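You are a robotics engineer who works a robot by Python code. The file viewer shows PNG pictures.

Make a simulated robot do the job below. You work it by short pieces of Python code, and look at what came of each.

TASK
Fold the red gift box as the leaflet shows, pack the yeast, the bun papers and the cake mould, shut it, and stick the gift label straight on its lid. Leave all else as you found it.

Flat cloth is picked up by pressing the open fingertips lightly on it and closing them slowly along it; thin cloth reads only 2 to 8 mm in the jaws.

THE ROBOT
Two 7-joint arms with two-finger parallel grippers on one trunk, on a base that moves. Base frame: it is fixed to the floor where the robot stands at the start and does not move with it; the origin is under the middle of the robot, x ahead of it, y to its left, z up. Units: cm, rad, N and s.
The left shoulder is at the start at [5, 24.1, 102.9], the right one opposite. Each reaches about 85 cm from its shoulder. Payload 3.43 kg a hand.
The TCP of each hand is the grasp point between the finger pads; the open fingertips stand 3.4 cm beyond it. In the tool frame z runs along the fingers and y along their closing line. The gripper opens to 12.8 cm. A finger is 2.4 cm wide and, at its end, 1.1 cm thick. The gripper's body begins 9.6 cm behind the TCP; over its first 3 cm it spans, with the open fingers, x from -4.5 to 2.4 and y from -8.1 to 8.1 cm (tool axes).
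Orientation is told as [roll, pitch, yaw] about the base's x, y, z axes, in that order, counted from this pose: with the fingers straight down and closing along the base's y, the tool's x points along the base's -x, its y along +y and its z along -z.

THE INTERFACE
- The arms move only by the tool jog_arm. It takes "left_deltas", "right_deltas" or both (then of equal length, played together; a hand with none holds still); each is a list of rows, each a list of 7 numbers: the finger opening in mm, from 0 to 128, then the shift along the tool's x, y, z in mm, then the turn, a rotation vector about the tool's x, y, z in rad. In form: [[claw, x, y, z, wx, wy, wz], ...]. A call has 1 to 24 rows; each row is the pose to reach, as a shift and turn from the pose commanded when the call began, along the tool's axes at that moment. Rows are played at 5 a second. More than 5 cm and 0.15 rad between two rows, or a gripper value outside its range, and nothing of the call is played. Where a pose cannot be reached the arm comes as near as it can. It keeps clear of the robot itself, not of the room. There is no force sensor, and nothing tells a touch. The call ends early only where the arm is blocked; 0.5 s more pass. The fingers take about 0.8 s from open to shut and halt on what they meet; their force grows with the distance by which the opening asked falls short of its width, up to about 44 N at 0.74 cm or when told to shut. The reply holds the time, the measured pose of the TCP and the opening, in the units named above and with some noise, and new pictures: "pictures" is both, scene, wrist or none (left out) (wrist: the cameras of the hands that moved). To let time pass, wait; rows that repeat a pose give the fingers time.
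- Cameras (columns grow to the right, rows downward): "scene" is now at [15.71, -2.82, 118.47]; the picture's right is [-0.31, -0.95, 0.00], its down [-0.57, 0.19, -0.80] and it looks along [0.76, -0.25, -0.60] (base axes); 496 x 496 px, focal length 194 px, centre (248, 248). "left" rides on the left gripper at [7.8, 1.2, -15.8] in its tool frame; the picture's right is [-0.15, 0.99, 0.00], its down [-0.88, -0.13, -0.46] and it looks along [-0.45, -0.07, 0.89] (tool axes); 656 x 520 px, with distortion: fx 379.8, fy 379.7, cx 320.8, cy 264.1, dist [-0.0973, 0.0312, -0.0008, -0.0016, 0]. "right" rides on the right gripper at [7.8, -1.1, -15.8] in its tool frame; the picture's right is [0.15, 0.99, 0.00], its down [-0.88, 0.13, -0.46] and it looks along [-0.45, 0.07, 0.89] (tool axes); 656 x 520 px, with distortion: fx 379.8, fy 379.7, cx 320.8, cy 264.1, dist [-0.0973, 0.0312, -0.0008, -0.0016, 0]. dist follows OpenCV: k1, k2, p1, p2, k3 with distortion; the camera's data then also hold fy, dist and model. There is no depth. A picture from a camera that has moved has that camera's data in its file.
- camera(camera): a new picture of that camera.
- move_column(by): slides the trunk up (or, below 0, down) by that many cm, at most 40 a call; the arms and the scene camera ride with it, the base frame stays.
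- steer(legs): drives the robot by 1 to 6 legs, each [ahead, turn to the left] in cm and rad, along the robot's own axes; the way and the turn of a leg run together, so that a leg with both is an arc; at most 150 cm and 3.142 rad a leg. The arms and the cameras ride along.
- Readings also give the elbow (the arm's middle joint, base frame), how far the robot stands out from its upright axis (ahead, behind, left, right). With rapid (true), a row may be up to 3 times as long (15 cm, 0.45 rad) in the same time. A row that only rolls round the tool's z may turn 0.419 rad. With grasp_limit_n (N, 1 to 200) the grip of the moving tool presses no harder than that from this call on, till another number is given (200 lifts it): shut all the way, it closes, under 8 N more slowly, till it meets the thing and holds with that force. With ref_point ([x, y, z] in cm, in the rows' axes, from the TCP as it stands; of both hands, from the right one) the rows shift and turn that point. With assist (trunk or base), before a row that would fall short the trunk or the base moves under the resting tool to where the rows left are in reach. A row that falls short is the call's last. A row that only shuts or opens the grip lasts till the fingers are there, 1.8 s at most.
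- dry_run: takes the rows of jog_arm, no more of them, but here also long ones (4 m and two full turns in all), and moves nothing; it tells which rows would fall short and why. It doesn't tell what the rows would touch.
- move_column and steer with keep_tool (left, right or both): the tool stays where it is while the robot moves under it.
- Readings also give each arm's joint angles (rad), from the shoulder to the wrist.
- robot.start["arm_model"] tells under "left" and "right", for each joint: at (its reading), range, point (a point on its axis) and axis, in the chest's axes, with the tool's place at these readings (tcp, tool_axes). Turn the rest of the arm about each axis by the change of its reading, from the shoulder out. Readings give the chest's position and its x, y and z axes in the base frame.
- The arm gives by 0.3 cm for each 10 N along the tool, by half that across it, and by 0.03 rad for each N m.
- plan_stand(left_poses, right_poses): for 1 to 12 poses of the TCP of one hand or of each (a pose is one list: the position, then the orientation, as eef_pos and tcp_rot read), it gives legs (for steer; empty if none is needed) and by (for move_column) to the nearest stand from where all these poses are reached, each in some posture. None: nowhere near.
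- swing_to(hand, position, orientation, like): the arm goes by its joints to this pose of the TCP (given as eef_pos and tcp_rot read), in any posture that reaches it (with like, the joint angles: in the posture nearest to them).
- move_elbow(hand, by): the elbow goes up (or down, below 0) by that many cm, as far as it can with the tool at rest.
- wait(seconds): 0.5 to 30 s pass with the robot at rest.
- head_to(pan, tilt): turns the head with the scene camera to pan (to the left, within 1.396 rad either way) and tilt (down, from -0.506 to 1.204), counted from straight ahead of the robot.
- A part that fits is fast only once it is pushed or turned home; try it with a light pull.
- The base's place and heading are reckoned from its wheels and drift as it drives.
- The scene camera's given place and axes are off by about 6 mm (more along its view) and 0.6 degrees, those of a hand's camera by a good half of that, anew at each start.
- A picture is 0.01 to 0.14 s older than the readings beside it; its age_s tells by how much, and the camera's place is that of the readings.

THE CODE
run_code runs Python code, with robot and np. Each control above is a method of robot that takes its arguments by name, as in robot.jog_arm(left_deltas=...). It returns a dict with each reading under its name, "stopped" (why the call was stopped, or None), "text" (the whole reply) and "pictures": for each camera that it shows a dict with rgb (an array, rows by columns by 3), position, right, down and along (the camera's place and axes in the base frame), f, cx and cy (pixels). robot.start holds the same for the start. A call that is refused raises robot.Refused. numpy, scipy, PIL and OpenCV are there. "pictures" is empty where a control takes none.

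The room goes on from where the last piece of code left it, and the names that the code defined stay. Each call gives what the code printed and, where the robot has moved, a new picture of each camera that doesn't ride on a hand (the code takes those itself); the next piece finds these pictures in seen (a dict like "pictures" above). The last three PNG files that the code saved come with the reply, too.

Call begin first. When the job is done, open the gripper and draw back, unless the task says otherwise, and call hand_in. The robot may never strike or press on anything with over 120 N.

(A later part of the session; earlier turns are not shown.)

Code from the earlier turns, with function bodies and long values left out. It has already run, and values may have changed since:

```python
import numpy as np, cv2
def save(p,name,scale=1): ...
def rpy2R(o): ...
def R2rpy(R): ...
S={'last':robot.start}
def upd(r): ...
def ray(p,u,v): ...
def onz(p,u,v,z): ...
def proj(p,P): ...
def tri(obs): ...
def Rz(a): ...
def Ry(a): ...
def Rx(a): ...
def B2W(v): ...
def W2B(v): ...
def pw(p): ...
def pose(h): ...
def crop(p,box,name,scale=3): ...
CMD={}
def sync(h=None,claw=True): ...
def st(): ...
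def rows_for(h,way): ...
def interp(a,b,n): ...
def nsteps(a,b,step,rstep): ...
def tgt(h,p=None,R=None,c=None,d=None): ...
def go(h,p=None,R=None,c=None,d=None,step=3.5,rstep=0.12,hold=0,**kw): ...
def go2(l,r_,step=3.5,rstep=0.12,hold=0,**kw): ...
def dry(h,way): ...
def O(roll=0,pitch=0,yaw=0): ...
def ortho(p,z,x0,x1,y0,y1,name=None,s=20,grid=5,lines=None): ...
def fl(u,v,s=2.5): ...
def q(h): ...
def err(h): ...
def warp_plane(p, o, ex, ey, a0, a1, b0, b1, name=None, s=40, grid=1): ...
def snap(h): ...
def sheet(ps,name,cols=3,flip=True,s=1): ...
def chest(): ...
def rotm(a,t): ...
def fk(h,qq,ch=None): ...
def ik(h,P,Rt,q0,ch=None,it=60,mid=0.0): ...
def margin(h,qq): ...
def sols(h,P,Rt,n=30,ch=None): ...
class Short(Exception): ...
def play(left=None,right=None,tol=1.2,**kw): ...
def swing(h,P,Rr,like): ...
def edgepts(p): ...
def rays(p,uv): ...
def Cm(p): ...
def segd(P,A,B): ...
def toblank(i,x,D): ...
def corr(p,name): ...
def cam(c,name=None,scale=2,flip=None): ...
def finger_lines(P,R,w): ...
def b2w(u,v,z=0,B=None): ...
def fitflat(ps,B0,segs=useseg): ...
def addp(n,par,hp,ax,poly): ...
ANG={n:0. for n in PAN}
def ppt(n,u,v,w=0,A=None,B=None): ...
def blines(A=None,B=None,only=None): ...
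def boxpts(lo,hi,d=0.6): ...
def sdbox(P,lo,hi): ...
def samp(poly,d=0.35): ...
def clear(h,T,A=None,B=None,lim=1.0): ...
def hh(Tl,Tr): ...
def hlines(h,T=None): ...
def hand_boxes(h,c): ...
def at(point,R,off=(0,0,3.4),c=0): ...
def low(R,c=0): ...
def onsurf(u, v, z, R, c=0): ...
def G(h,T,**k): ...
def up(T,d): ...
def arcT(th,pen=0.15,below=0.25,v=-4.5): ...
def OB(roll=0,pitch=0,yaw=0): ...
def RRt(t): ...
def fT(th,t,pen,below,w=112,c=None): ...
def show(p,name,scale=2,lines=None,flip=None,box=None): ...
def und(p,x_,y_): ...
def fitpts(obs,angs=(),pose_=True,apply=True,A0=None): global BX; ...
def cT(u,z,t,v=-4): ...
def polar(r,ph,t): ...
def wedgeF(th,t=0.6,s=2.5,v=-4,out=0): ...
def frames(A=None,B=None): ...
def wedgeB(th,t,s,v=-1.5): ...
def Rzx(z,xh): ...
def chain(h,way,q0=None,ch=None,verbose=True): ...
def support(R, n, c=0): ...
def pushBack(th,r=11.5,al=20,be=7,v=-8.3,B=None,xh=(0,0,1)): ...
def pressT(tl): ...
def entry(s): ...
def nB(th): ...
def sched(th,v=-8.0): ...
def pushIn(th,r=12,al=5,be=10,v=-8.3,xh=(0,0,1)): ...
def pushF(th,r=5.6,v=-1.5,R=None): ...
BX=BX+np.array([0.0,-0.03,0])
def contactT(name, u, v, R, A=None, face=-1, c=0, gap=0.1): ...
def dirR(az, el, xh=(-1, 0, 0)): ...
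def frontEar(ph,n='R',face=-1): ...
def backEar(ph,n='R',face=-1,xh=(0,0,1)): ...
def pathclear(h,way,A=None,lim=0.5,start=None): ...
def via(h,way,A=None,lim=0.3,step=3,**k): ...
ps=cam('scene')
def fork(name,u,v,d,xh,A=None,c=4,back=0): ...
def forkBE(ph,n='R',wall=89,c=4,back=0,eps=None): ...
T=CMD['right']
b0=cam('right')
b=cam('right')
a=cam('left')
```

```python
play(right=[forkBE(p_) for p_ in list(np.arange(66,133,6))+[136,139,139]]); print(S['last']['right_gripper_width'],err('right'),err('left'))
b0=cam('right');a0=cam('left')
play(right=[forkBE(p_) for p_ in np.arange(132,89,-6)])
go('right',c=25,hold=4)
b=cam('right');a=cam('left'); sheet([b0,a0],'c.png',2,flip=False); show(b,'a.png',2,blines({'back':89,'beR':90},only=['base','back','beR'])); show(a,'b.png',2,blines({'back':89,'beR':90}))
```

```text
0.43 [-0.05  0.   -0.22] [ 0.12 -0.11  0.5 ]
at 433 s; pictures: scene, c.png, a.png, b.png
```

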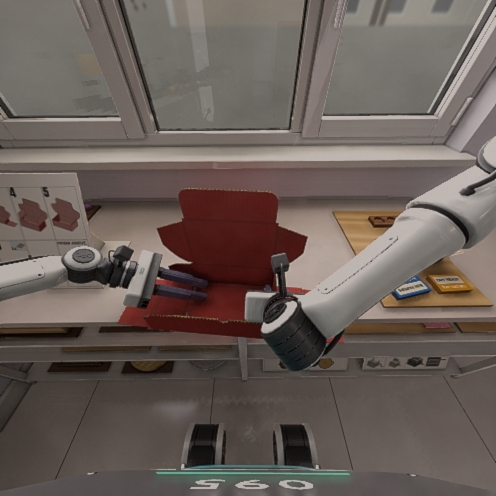

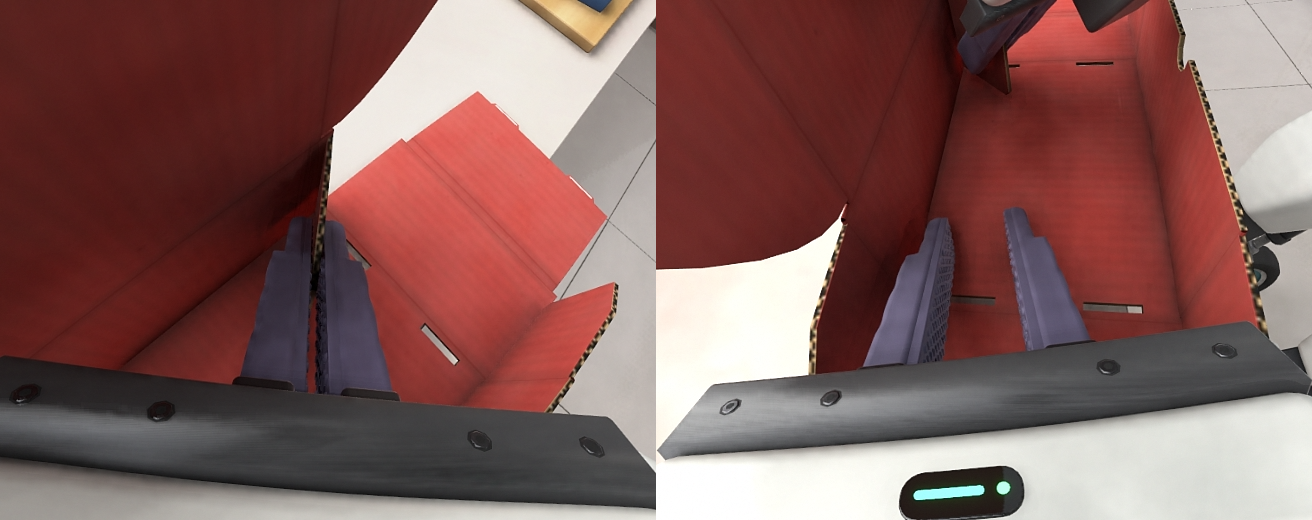

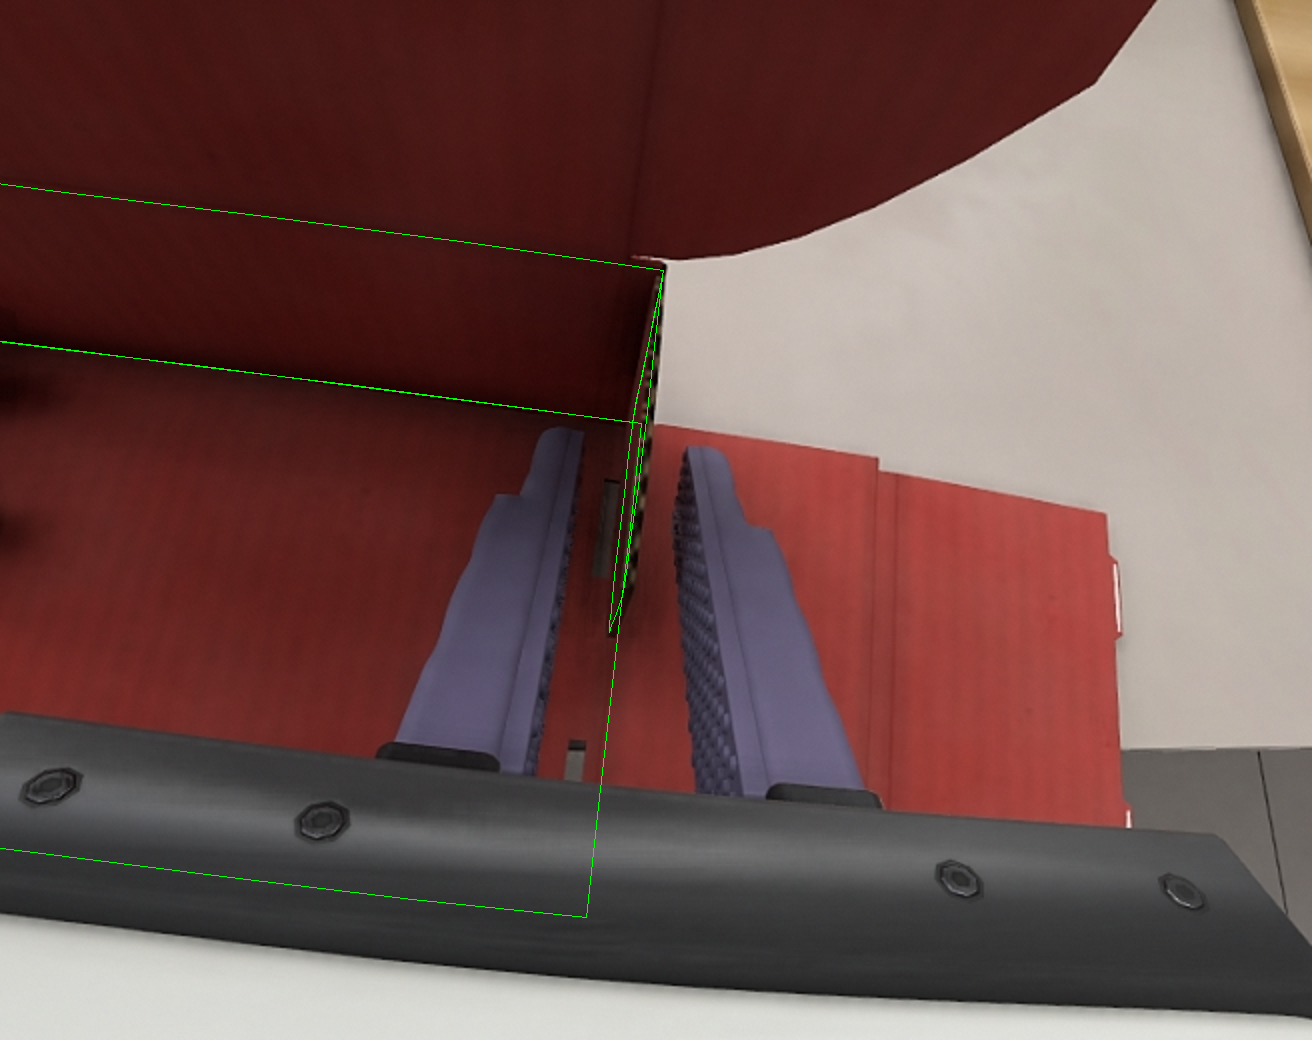

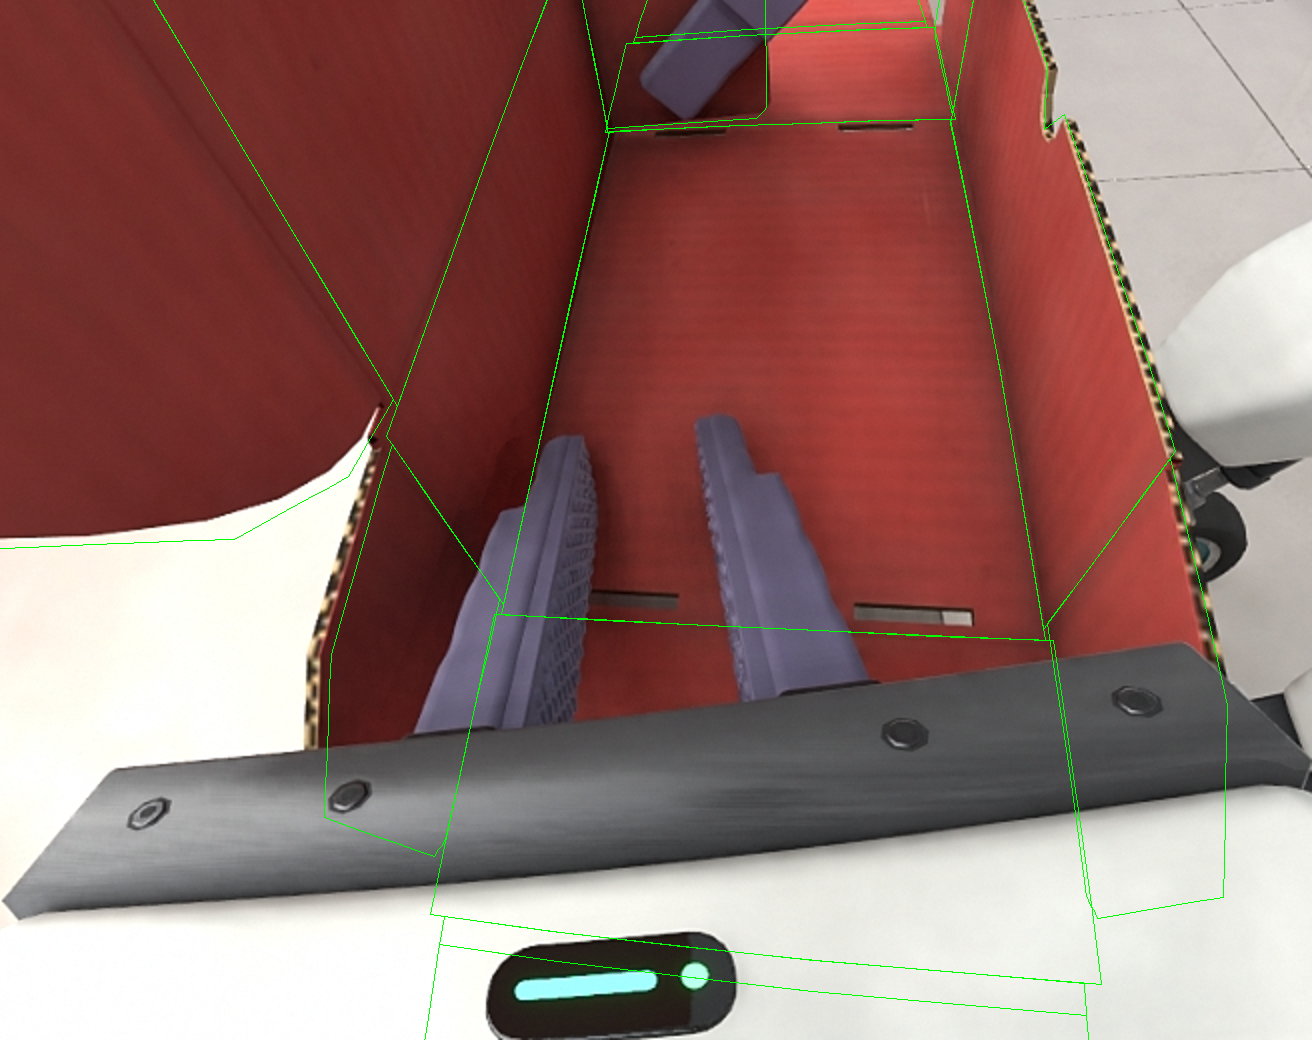

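```python
BX=BX+np.array([-0.1,0.03,-0.012]); ANG['beR']=90; ANG['back']=87.3; ANG['front']=91.5
def forkFE(ph,n='R',wall=89,c=3,back=0):
    s=-1 if n=='R' else 1
    return fork('fe'+n,-7.1-2.8,s*(11.05+4.2),(1,0),(0,-s),{'fe'+n:ph,'front':wall},c,back)
for ph in (0,45,90,115,141):
    T=forkFE(ph); print(ph,T[0],clear('right',T,{'feR':ph,'front':89},lim=2),hh(CMD['left'],T))
via('right',[forkBE(90,c=25,back=8),up(forkBE(90,c=25,back=8),(0,-4,3))],step=2)
via('right',[forkFE(0,wall=91.5,c=22,back=8)],step=3)
b=cam('right'); show(b,'a.png',2,blines())
print(dry('right',[forkFE(p_) for p_ in np.arange(0,141,10)]))
```

```text
0 [52.3  21.95 80.3 ] {'feR': ('f-', 0.05)} (20.97, 'cam', 'cam')
45 [55.37 22.9  80.35] {'feR': ('f+', 0.05)} (19.04, 'f+', 'f+')
90 [56.87 25.75 80.37] {'feR': ('f-', 0.05)} (16.09, 'f+', 'f+')
115 [56.64 27.55 80.37] {'front': ('F+', 1.88), 'feR': ('f-', 0.05)} (14.2, 'f+', 'f+')
141 [55.62 29.14 80.35] {'front': ('F+', 0.43), 'feR': ('f+', 0.05)} (13.4, 'f+', 'f+')
DRY right hand would fall short: row 8 (row 8: joint 4 at its end (1 is at the shoulder); short by 1.6 cm and 0.0 rad; the last pose is in reach with the trunk moved by 5.0 cm; with assist the robot looks for a place from which the rows are in reach)
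Traceback (most recent call last):
  File "code88", line 8, in <module>
    via('right',[forkBE(90,c=25,back=8),up(forkBE(90,c=25,back=8),(0,-4,3))],step=2)
    ~~~^^^^^^^^^^^^^^^^^^^^^^^^^^^^^^^^^^^^^^^^^^^^^^^^^^^^^^^^^^^^^^^^^^^^^^^^^^^^^
  File "code82", line 20, in via
    if 'every row' not in t: print('DRY',t); raise Short()
                                             ^^^^^^^^^^^^^
Short
at 433 s; pictures: scene
```

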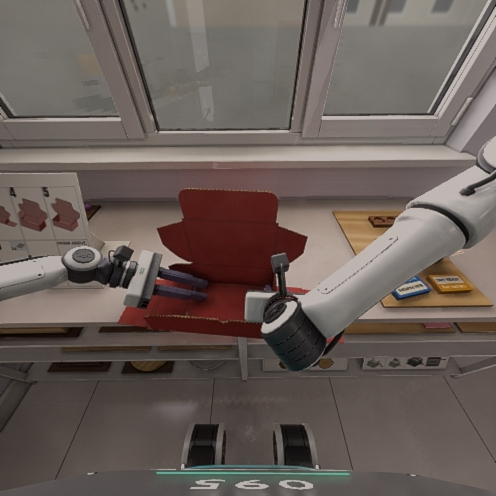

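```python
T=CMD['right']
via('right',[up(T,(-1.5,0,8)),forkFE(0,wall=91.5,c=22,back=8)],step=2.5)
b=cam('right'); show(b,'a.png',2,blines())
print(dry('right',[forkFE(p_) for p_ in np.arange(0,141,10)])); st()
```

```text
every row is in reach
left p [64.69 46.03 77.1 ] err [ 0.12 -0.12  0.5 ] rerr [-0.009, -0.001, -0.002] w 2.94 elb [ 40.74  82.74 102.02] q [ 1.24  1.1  -1.73  1.75  2.5  -0.66  1.61]
right p [52.62 21.91 88.22] err [-0.15  0.   -0.08] rerr [0.006, -0.002, 0.004] w 2.3 elb [ 50.16  -6.96 119.3 ] q [ 2.04  0.55 -1.89  2.19 -1.25  1.29  0.03]
chest [ 20.49  31.93 107.6 ] t 437.3
at 437 s; pictures: scene, a.png
```

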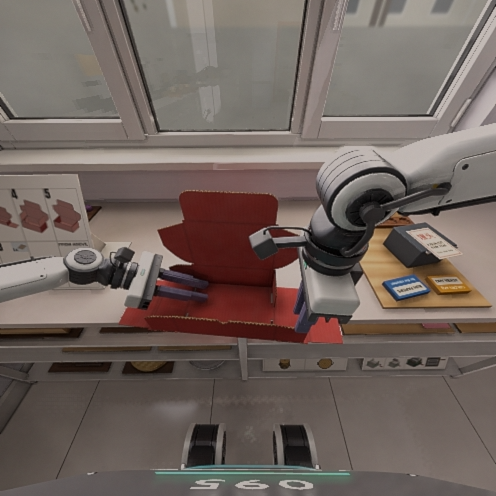

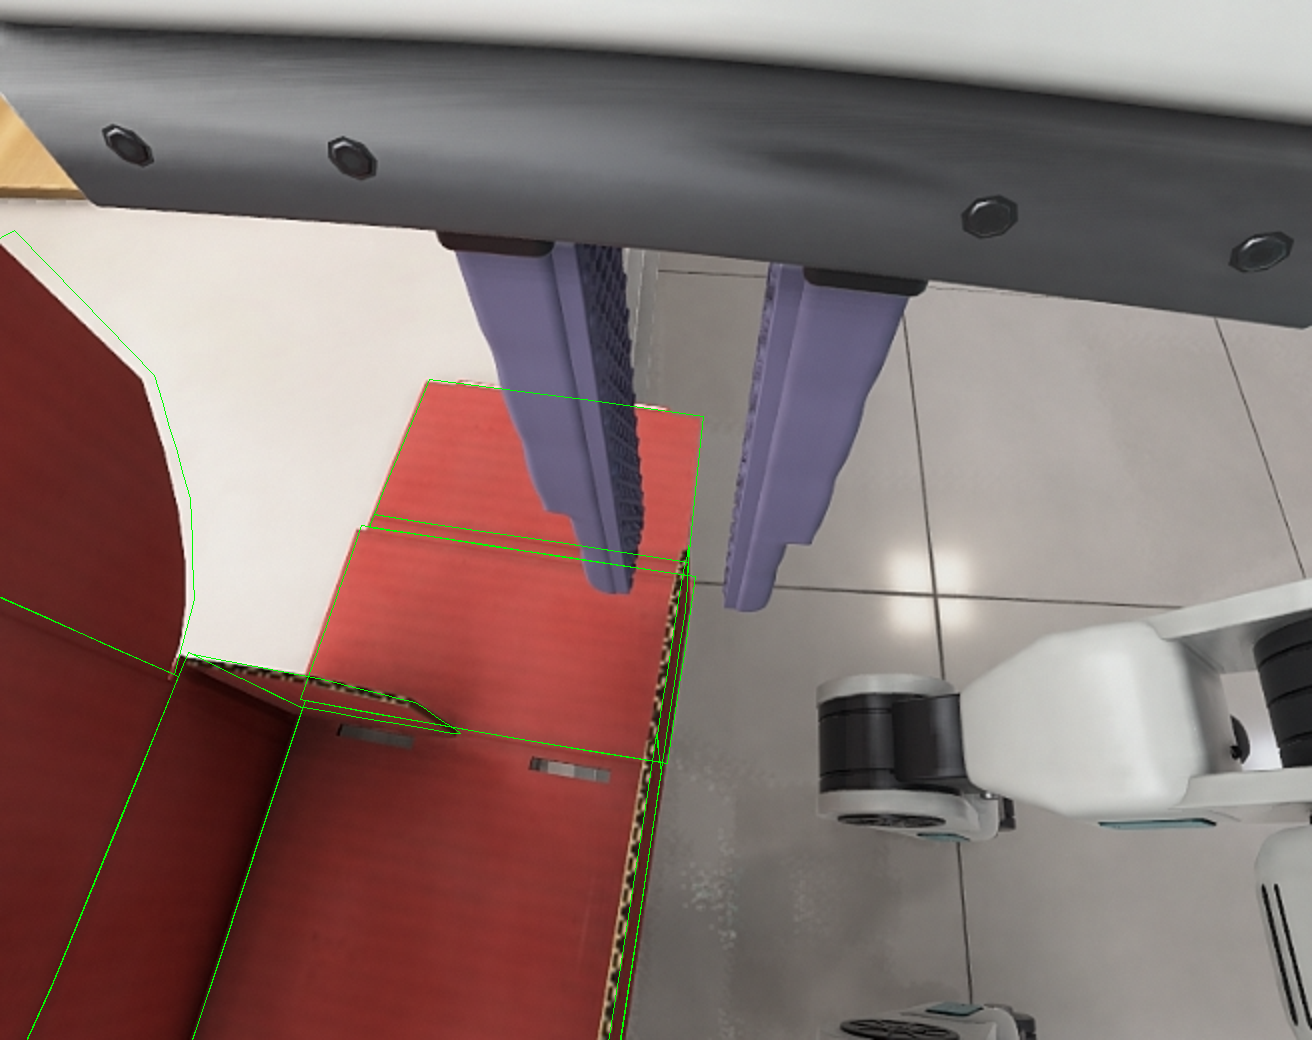

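```python
BX=BX+np.array([0.05,0.08,0])
G('right',forkFE(0,wall=91.5,c=22),step=1.5)
go('right',c=3,hold=3); print(S['last']['right_gripper_width'],err('right'))
play(right=[forkFE(0,wall=90)]+[forkFE(p_) for p_ in np.arange(0,73,6)]); b1=cam('right'); print(S['last']['right_gripper_width'],err('right'))
play(right=[forkFE(p_) for p_ in list(np.arange(78,133,6))+[137,141,141]]); b0=cam('right'); print(S['last']['right_gripper_width'],err('right'))
play(right=[forkFE(p_) for p_ in np.arange(132,89,-6)])
go('right',c=22,hold=4)
go('right',d=(0,0,7),step=2)
b=cam('right');a=cam('left'); sheet([b1,b0],'c.png',2); show(b,'a.png',2,blines({'front':89,'feR':90},only=['base','front','feR','beR'])); show(a,'b.png',2,blines({'front':89,'feR':90}))
```

```text
0.29 [ 0.08  0.17 -0.1 ]
0.29 [-0.02  0.06 -0.14]
0.32 [-0.14 -0.02 -0.22]
Traceback (most recent call last):
  File "code90", line 7, in <module>
    play(right=[forkFE(p_) for p_ in np.arange(132,89,-6)])
    ~~~~^^^^^^^^^^^^^^^^^^^^^^^^^^^^^^^^^^^^^^^^^^^^^^^^^^^
  File "code18", line 12, in play
    r=upd(robot.jog_arm(**args,**kw))
          ~~~~~~~~~~~~~^^^^^^^^^^^^^
Refused: row 1 steps farther than a row can; nothing moved
at 446 s; pictures: scene
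```

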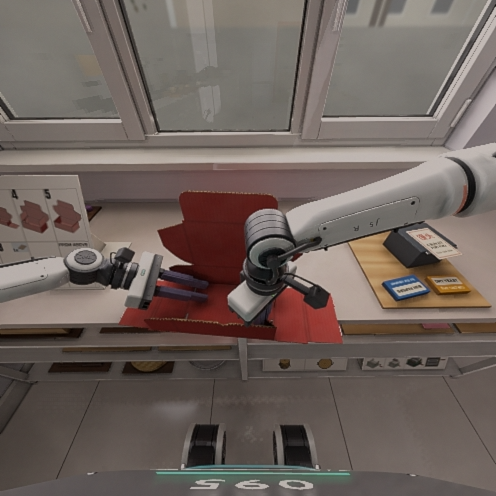

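```python
play(right=[forkFE(p_) for p_ in np.arange(138,89,-6)])
go('right',c=22,hold=4)
go('right',d=(0,0,7),step=2)
b=cam('right');a=cam('left'); sheet([b1,b0],'c.png',2); show(b,'a.png',2,blines({'front':89,'feR':90},only=['base','front','feR','beR'])); show(a,'b.png',2,blines({'front':89,'feR':90}))
```

```text
at 451 s; pictures: scene, c.png, a.png, b.png
```

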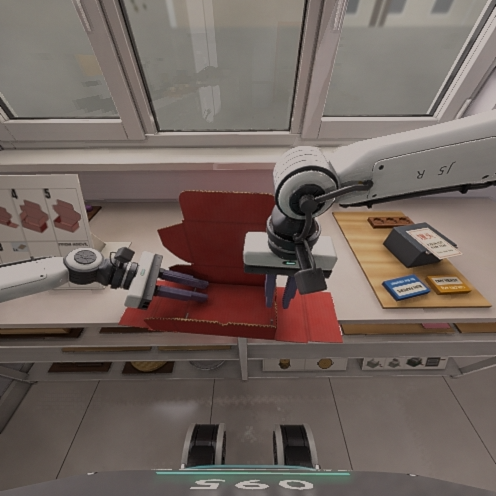

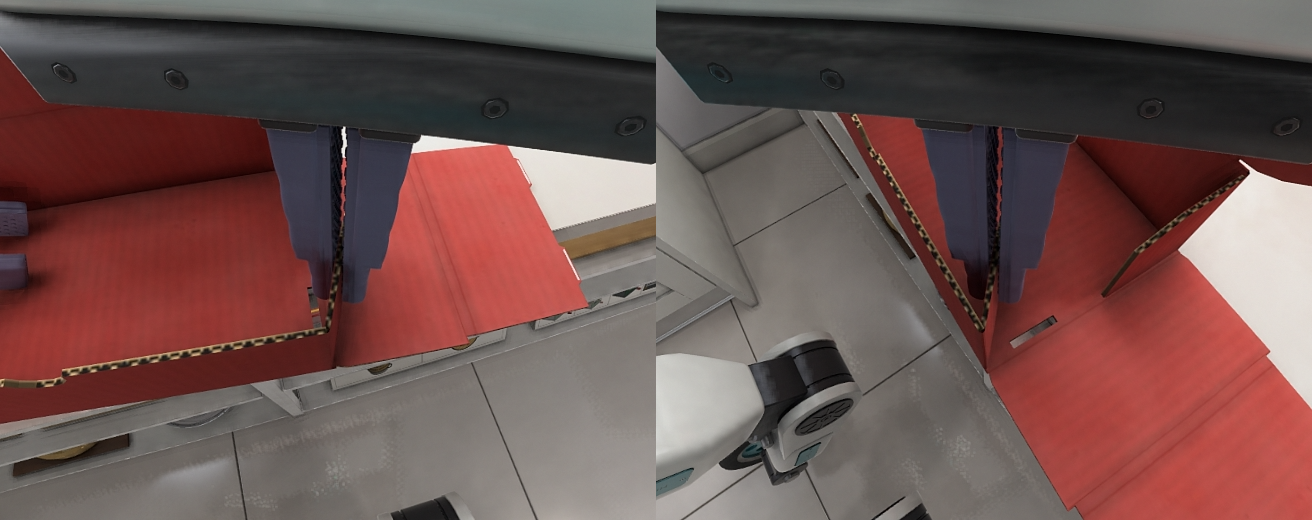

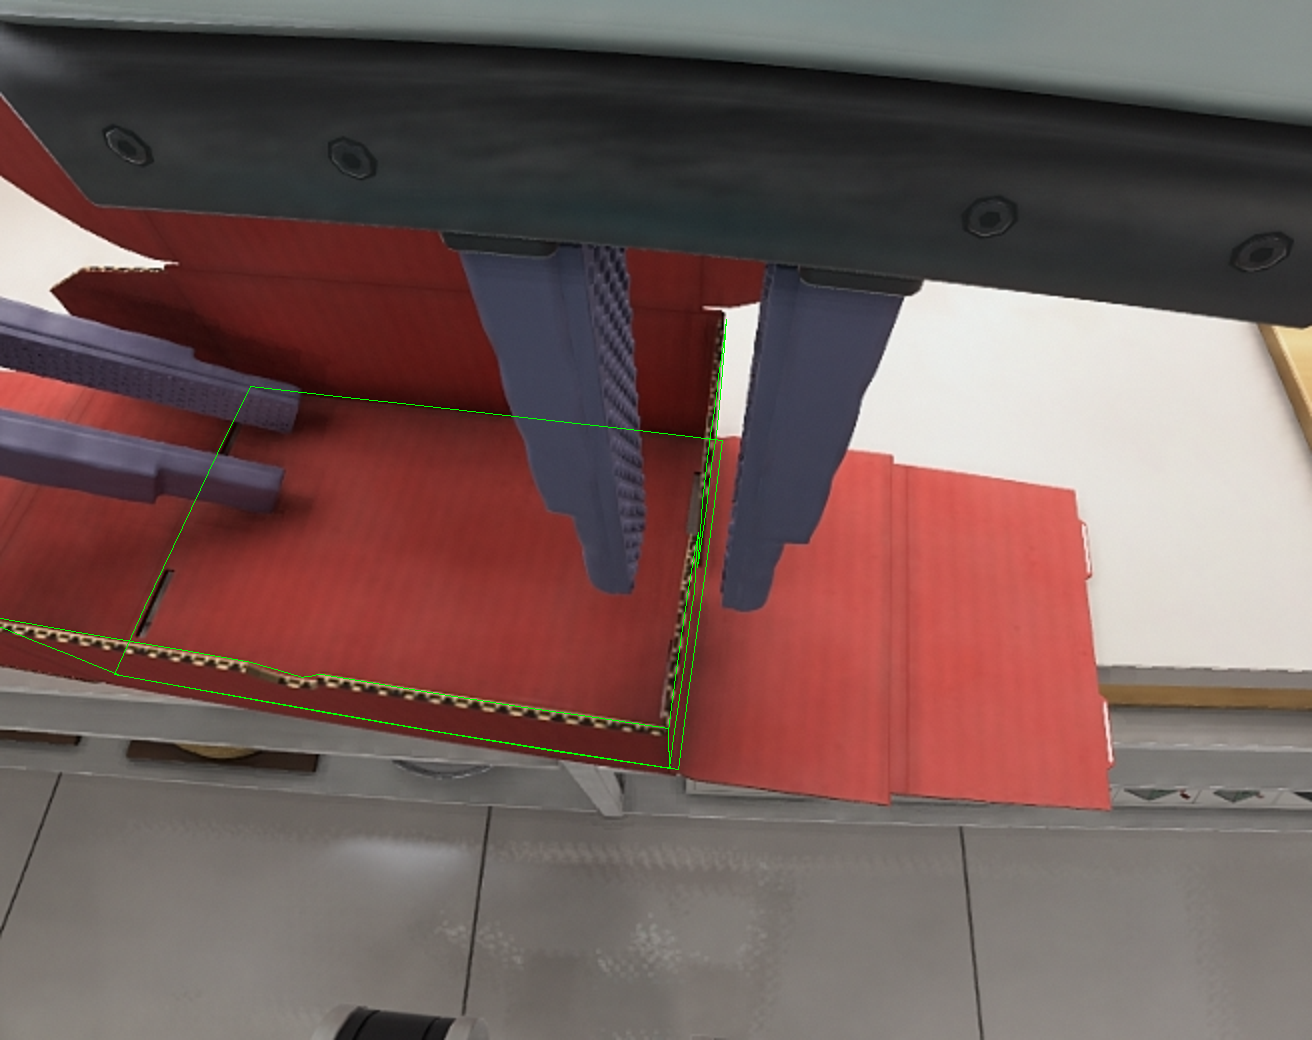

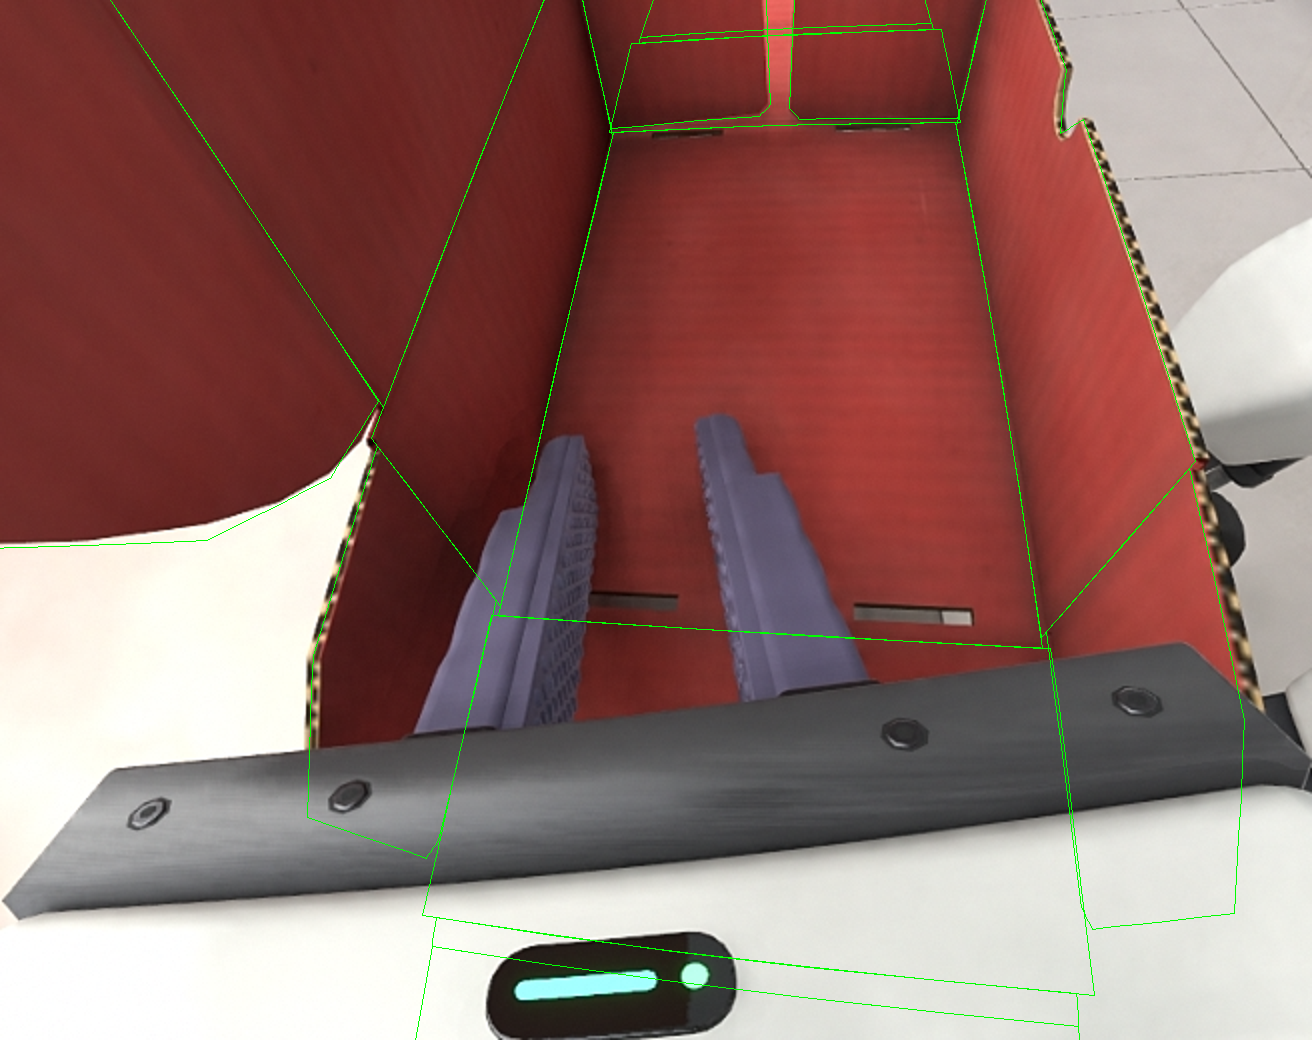

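```python
ANG['feR']=90; ANG['front']=88.5
T=CMD['left']
go('left',d=(0,0,1.2),step=0.6)
via('left',[up(CMD['left'],(-1.0,1,4)),up(CMD['left'],(-3,4,12))],step=2)
def pinchF(v,c,back=0,s=-1,z=3.6): return fork('front',-7.1-z,v,(1,0),(0,-s),None,c,back)
via('right',[pinchF(-4,22,8),pinchF(-4,22)],step=2)
go('right',c=0,hold=4,grasp_limit_n=15); print(S['last']['right_gripper_width'],err('right'))
def moveBox(h,B1,step=0.5,lift=0.1):
    global BX
    P,R,c=CMD[h]; B0=BX.copy(); n=max(2,int(np.linalg.norm(B1[:2]-B0[:2])/step),int(abs(B1[2]-B0[2])/0.015)); way=[]
    for s in np.arange(1,n+1)/n:
        Bi=B0+(B1-B0)*s; Q=Rz(Bi[2]-B0[2]); way.append((np.r_[Bi[:2],0]+Q@(P-np.r_[B0[:2],0])+[0,0,lift*(s<1)],Q@R,c))
    play(**{h:way}); BX=np.array(B1,float)
moveBox('right',np.array([60.5,31.0,0.02]))
go('right',c=22,hold=4,grasp_limit_n=200); go('right',d=(0,0,8),step=2)
a=cam('left'); show(a,'a.png',2,blines()); b=cam('right'); show(b,'b.png',2,blines())
```

```text
0.26 [ 0.07  0.28 -0.26]
at 467 s; pictures: scene, a.png, b.png
```

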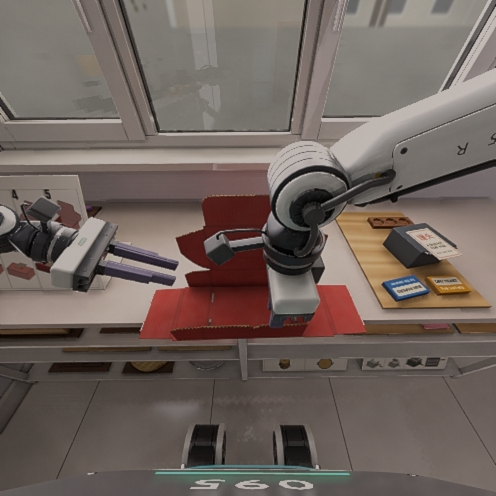

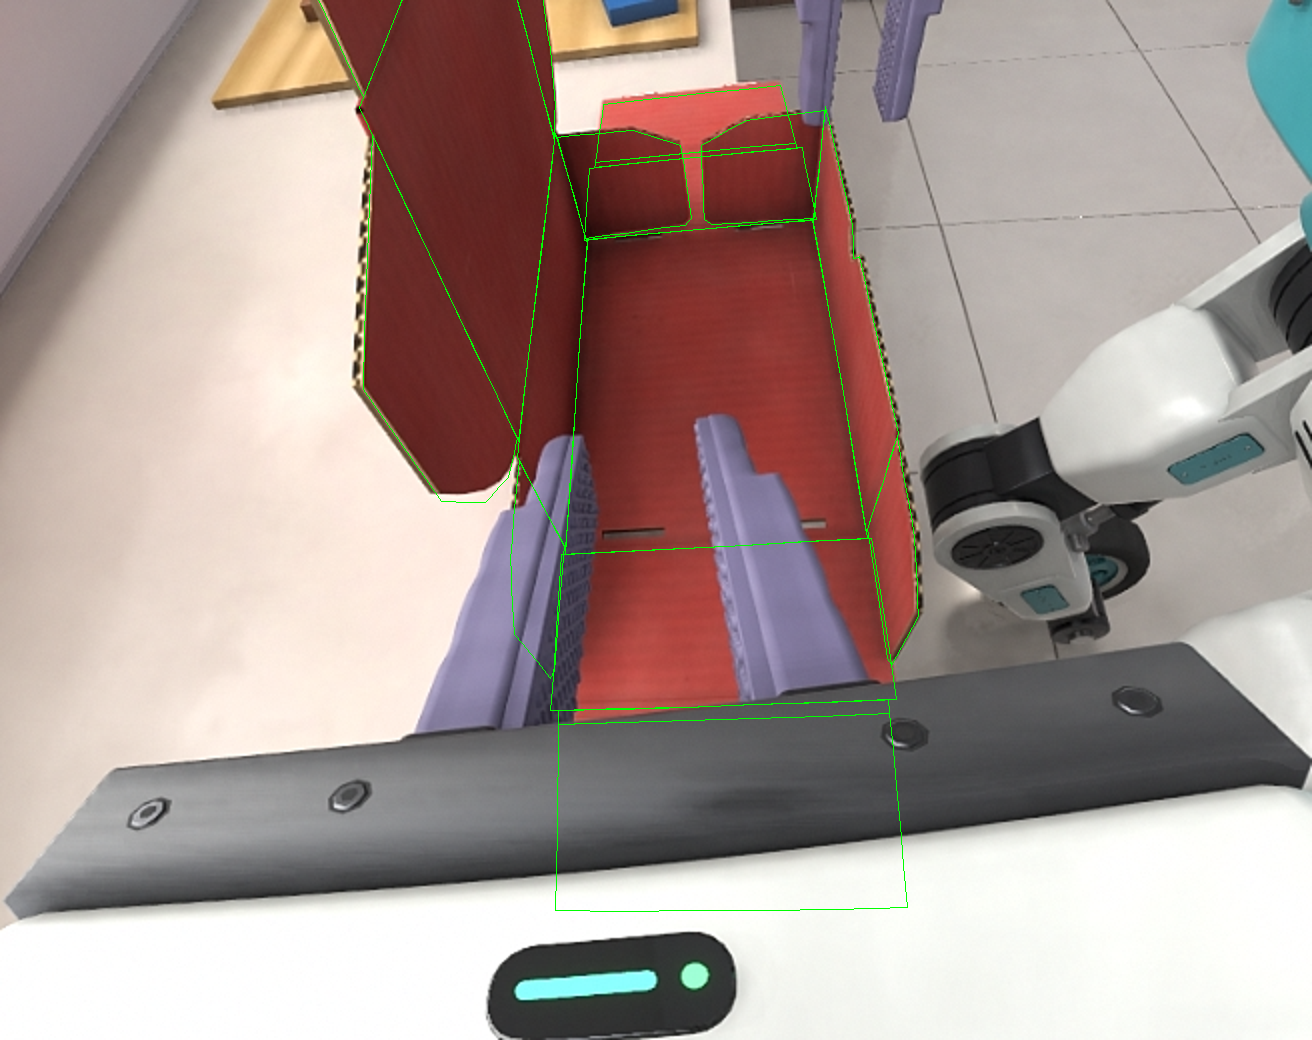

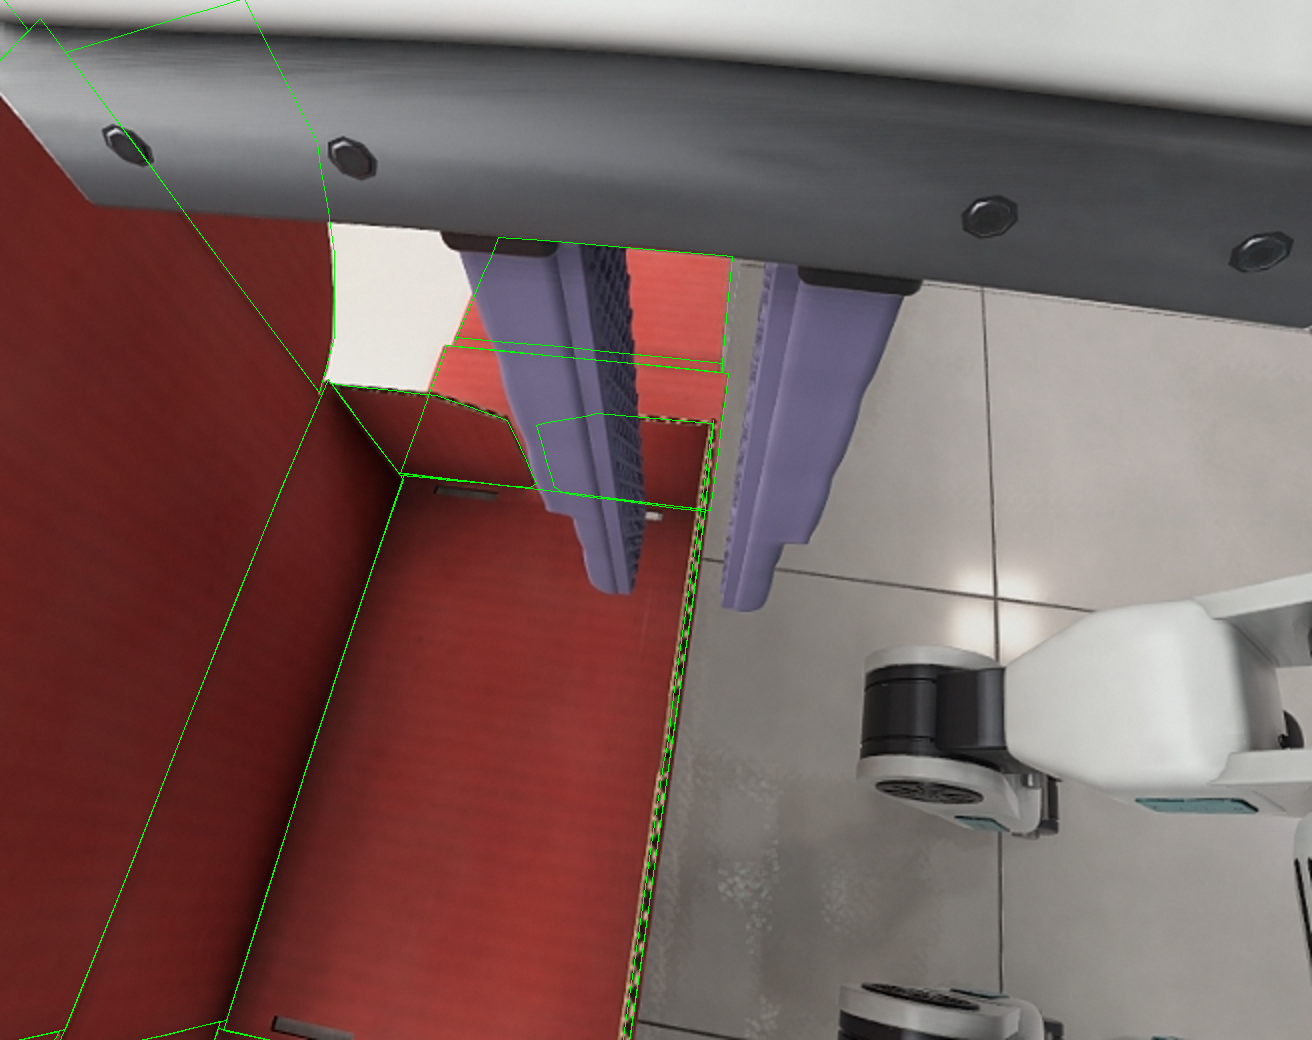

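```python
THR=onsurf(2.0,-15.0,0.2,OB(0,0.85,-np.pi/2),45)
via('right',[up(THR,(-3,-1,11)),up(THR,3),up(THR,0.7)]); G('right',up(THR,-0.35),step=0.3); print(err('right'))
for ph in (0,60,90,115,139):
    T=forkBE(ph,'L'); print(ph,T[0],T[0]-23.6*T[1][:,2],clear('left',T,{'beL':ph,'back':89},lim=1.5),hh(T,CMD['right']))
print(dry('left',[forkBE(0,'L',87.3,22,7.5)]+[forkBE(p_,'L') for p_ in np.arange(0,139,12)]+[forkBE(139,'L')]))
T=forkBE(0,'L',87.3,22,7.5); print(T[0]-23.6*T[1][:,2])
```

```text
[-0.    0.16  0.39]
0 [67.35 47.44 78.8 ] [67.21 66.53 92.67] {'beL': ('f+', 0.1)} (27.14, 'f+', 'f+')
60 [63.08 44.61 79.17] [48.09 53.03 95.34] {'feL': ('body', 1.27), 'beL': ('f-', 0.1)} (25.06, 'f+', 'f+')
90 [62.28 42.09 79.31] [45.99 41.76 96.38] {'front': ('body', 1.46), 'beL': ('f+', 0.1)} (21.05, 'body', 'f-')
115 [62.61 39.81 79.33] [48.19 32.59 96.56] {'front': ('body', 1.48), 'back': ('f+', 1.33), 'beL': ('f+', 0.1)} (14.99, 'body', 'f-')
139 [63.9  37.92 79.31] [53.7  25.34 96.47] {'front': ('body', 1.48), 'back': ('f+', 0.47), 'beL': ('f-', 0.1)} (10.89, 'wrist', 'cam')
left hand would fall short: row 8, 9, 10, 11, 12, 13, 14 (row 8: the arm would meet the robot's body; short by 0.3 cm and 0.087 rad; another posture of the arm reaches the last pose; with assist the robot looks for a place from which the rows are in reach)
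[67.85 72.62 97.05]
at 472 s; pictures: scene
```

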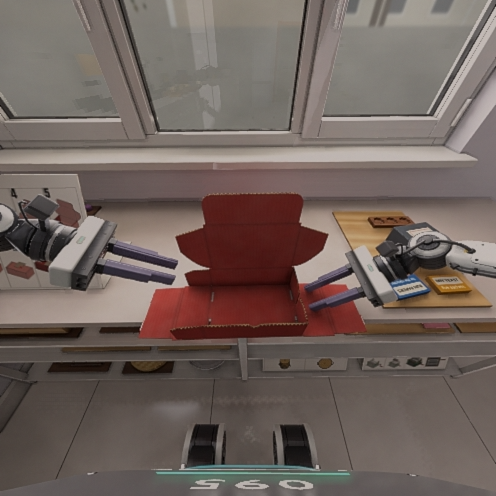

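```python
Tw=(np.array([50,52,100.]),OB(0,0.8,np.pi/2),22)
via('left',[Tw])
qq,e,el=ik('left',Tw[0],Tw[1],[1.6,1.3,-1.6,2.1,-0.9,0.9,-1.0],mid=0.3); print(qq,e,el,q('left'))
swing('left',Tw[0],Tw[1],qq); st()
print(dry('left',[forkBE(0,'L',87.3,22,7.5)]+[forkBE(p_,'L') for p_ in np.arange(0,139,12)]+[forkBE(139,'L')]))
```

```text
[ 1.59  1.59 -1.23  2.29 -0.76  1.27 -0.81] 5.319259724370162e-06 [ 27.24  87.14 108.09] [ 1.74  1.58 -1.38  2.29  2.38 -1.27  2.33]
None [] [0.07 0.07 0.02]
left p [ 50.07  52.07 100.02] err [0.07 0.07 0.02] rerr [-0.002, 0.001, -0.004] w 2.19 elb [ 27.41  86.7  108.25] q [ 1.47  1.59 -1.11  2.29 -0.75  1.27 -0.82]
right p [62.86 13.66 77.38] err [0.   0.17 0.38] rerr [0.011, -0.0, -0.003] w 4.49 elb [ 40.8  -19.04 105.89] q [ 1.52  1.1  -1.99  1.74 -0.68  0.81 -1.54]
chest [ 20.37  32.06 107.41] t 479.2
every row is in reach
at 479 s; pictures: scene
```

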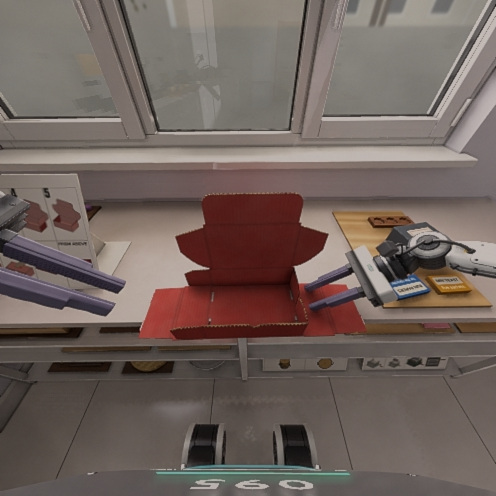

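```python
via('left',[up(forkBE(0,'L',87.3,22,6.5),(-3,0,2)),forkBE(0,'L',87.3,22,6.5)],step=2.5)
a0=cam('left')
G('left',forkBE(0,'L',87.3,22),step=1.5)
a=cam('left'); sheet([a0,a],'a.png',2,flip=False); print(err('left'))
```

```text
[ 0.18  0.06 -0.  ]
at 484 s; pictures: scene, a.png
```

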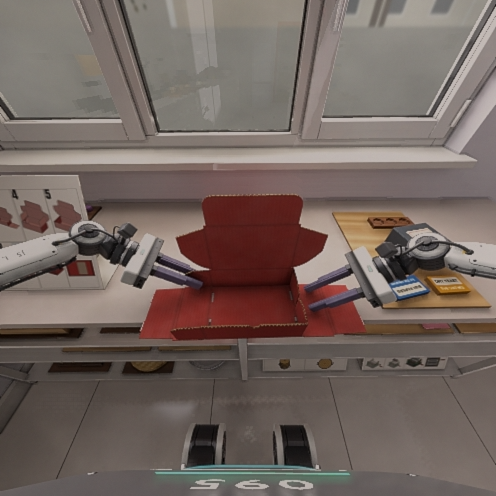

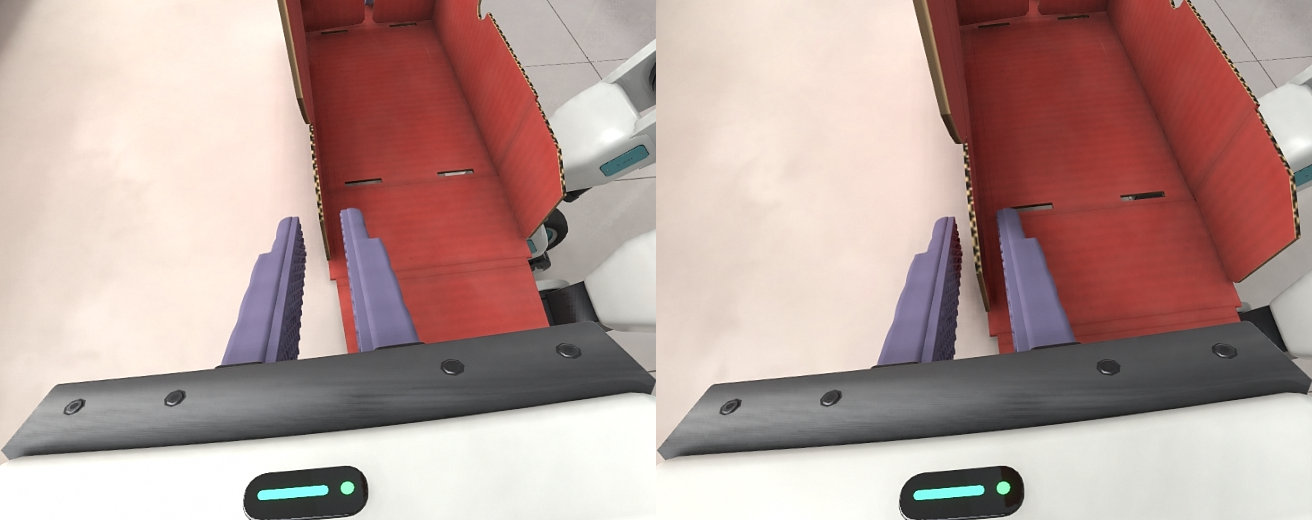

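```python
go('left',c=4,hold=3)
play(left=[forkBE(p_,'L') for p_ in np.arange(0,67,6)]); a1=cam('left'); print(err('left'))
play(left=[forkBE(p_,'L') for p_ in list(np.arange(72,133,6))+[136,139,139]]); a0=cam('left'); print(err('left'))
play(left=[forkBE(p_,'L') for p_ in np.arange(132,89,-6)])
go('left',c=25,hold=4)
a=cam('left'); sheet([a1,a0],'c.png',2,flip=False); show(a,'a.png',2,blines({'back':89,'beL':90},only=['base','back','beL']))
```

```text
[-0.14 -0.04 -0.03]
[-0.05  0.21 -0.03]
at 495 s; pictures: scene, c.png, a.png
```

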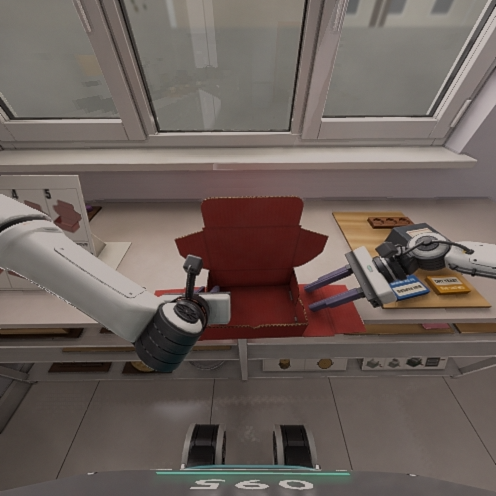

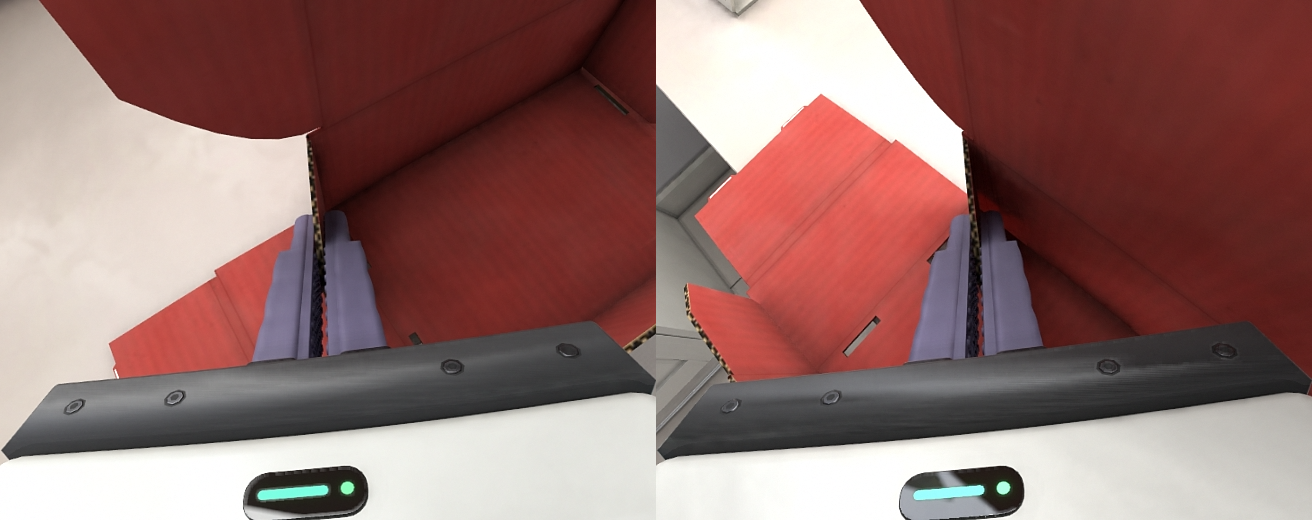

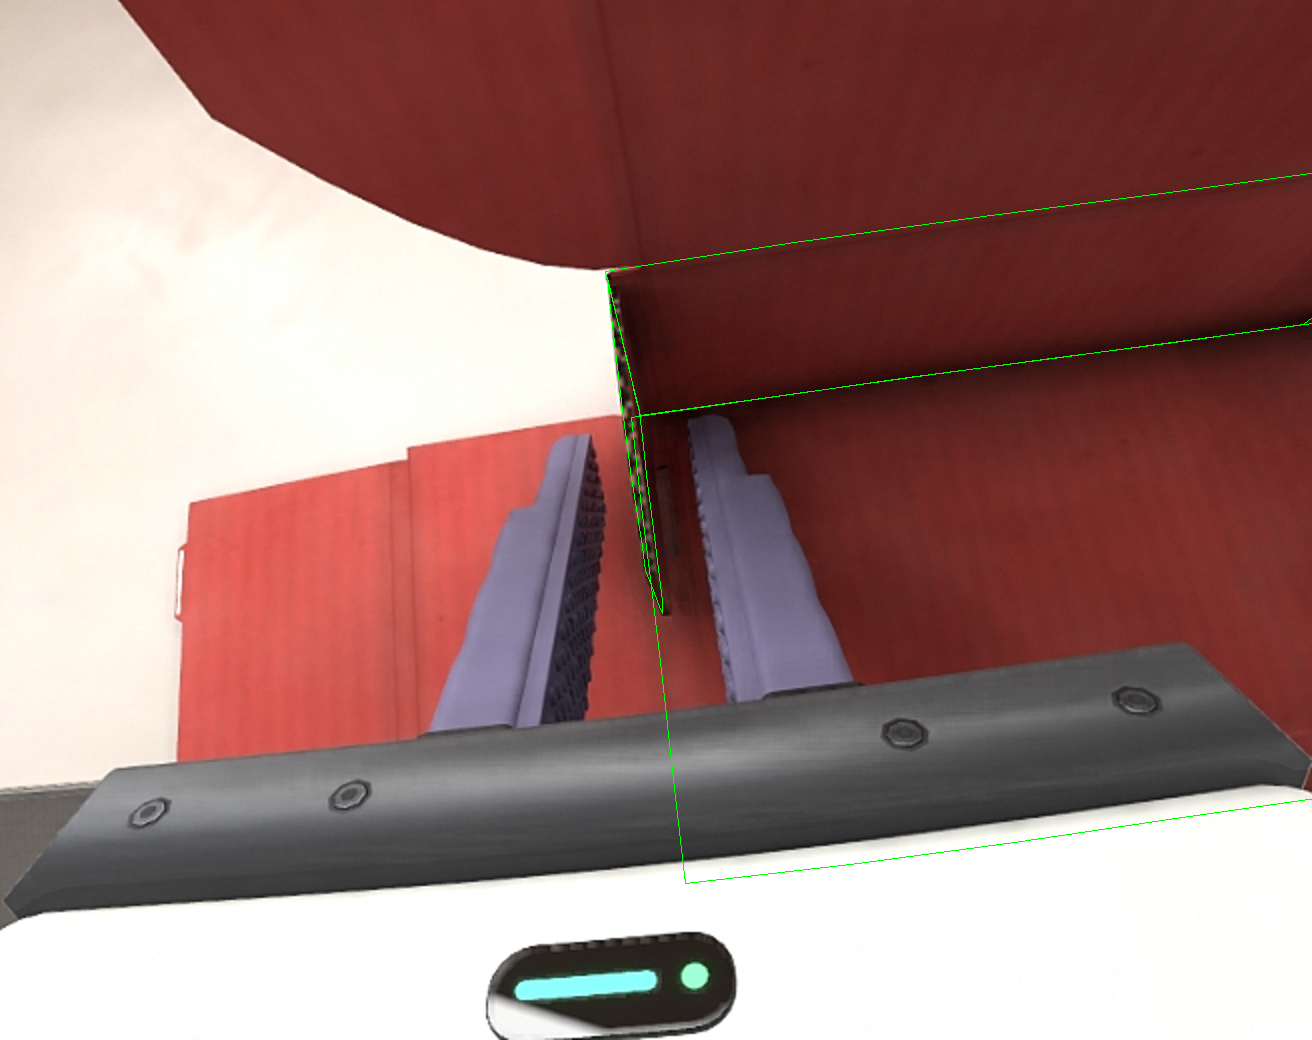

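```python
ANG['beL']=90.5; ANG['back']=88.7
T=CMD['left']
via('left',[up(T,(-1.0,0,8)),forkFE(0,'L',wall=88.5,c=22,back=8)],step=2.5)
a2=cam('left'); print(dry('left',[forkFE(p_,'L') for p_ in np.arange(0,141,10)]))
G('left',forkFE(0,'L',wall=88.5,c=22),step=1.5); a3=cam('left'); print(err('left'))
go('left',c=3,hold=3)
play(left=[forkFE(p_,'L') for p_ in np.arange(0,73,6)]); a1=cam('left'); print(err('left'))
play(left=[forkFE(p_,'L') for p_ in list(np.arange(78,133,6))+[137,141,141]]); a0=cam('left'); print(err('left'))
play(left=[forkFE(p_,'L') for p_ in np.arange(138,89,-6)])
go('left',c=22,hold=4)
go('left',d=(0,0,7),step=2)
ANG['feL']=90
a=cam('left');b=cam('right'); sheet([a2,a3,a1,a0],'c.png',2); show(a,'a.png',2,blines(only=['base','front','back','feL','beL','feR','beR'])); show(b,'b.png',2,blines(only=['base','front','back','feL','beL','feR','beR']))
```

```text
every row is in reach
[ 0.06 -0.01 -0.09]
[-0.07 -0.11  0.03]
[ 0.04 -0.19  0.  ]
at 513 s; pictures: scene, c.png, a.png, b.png
```

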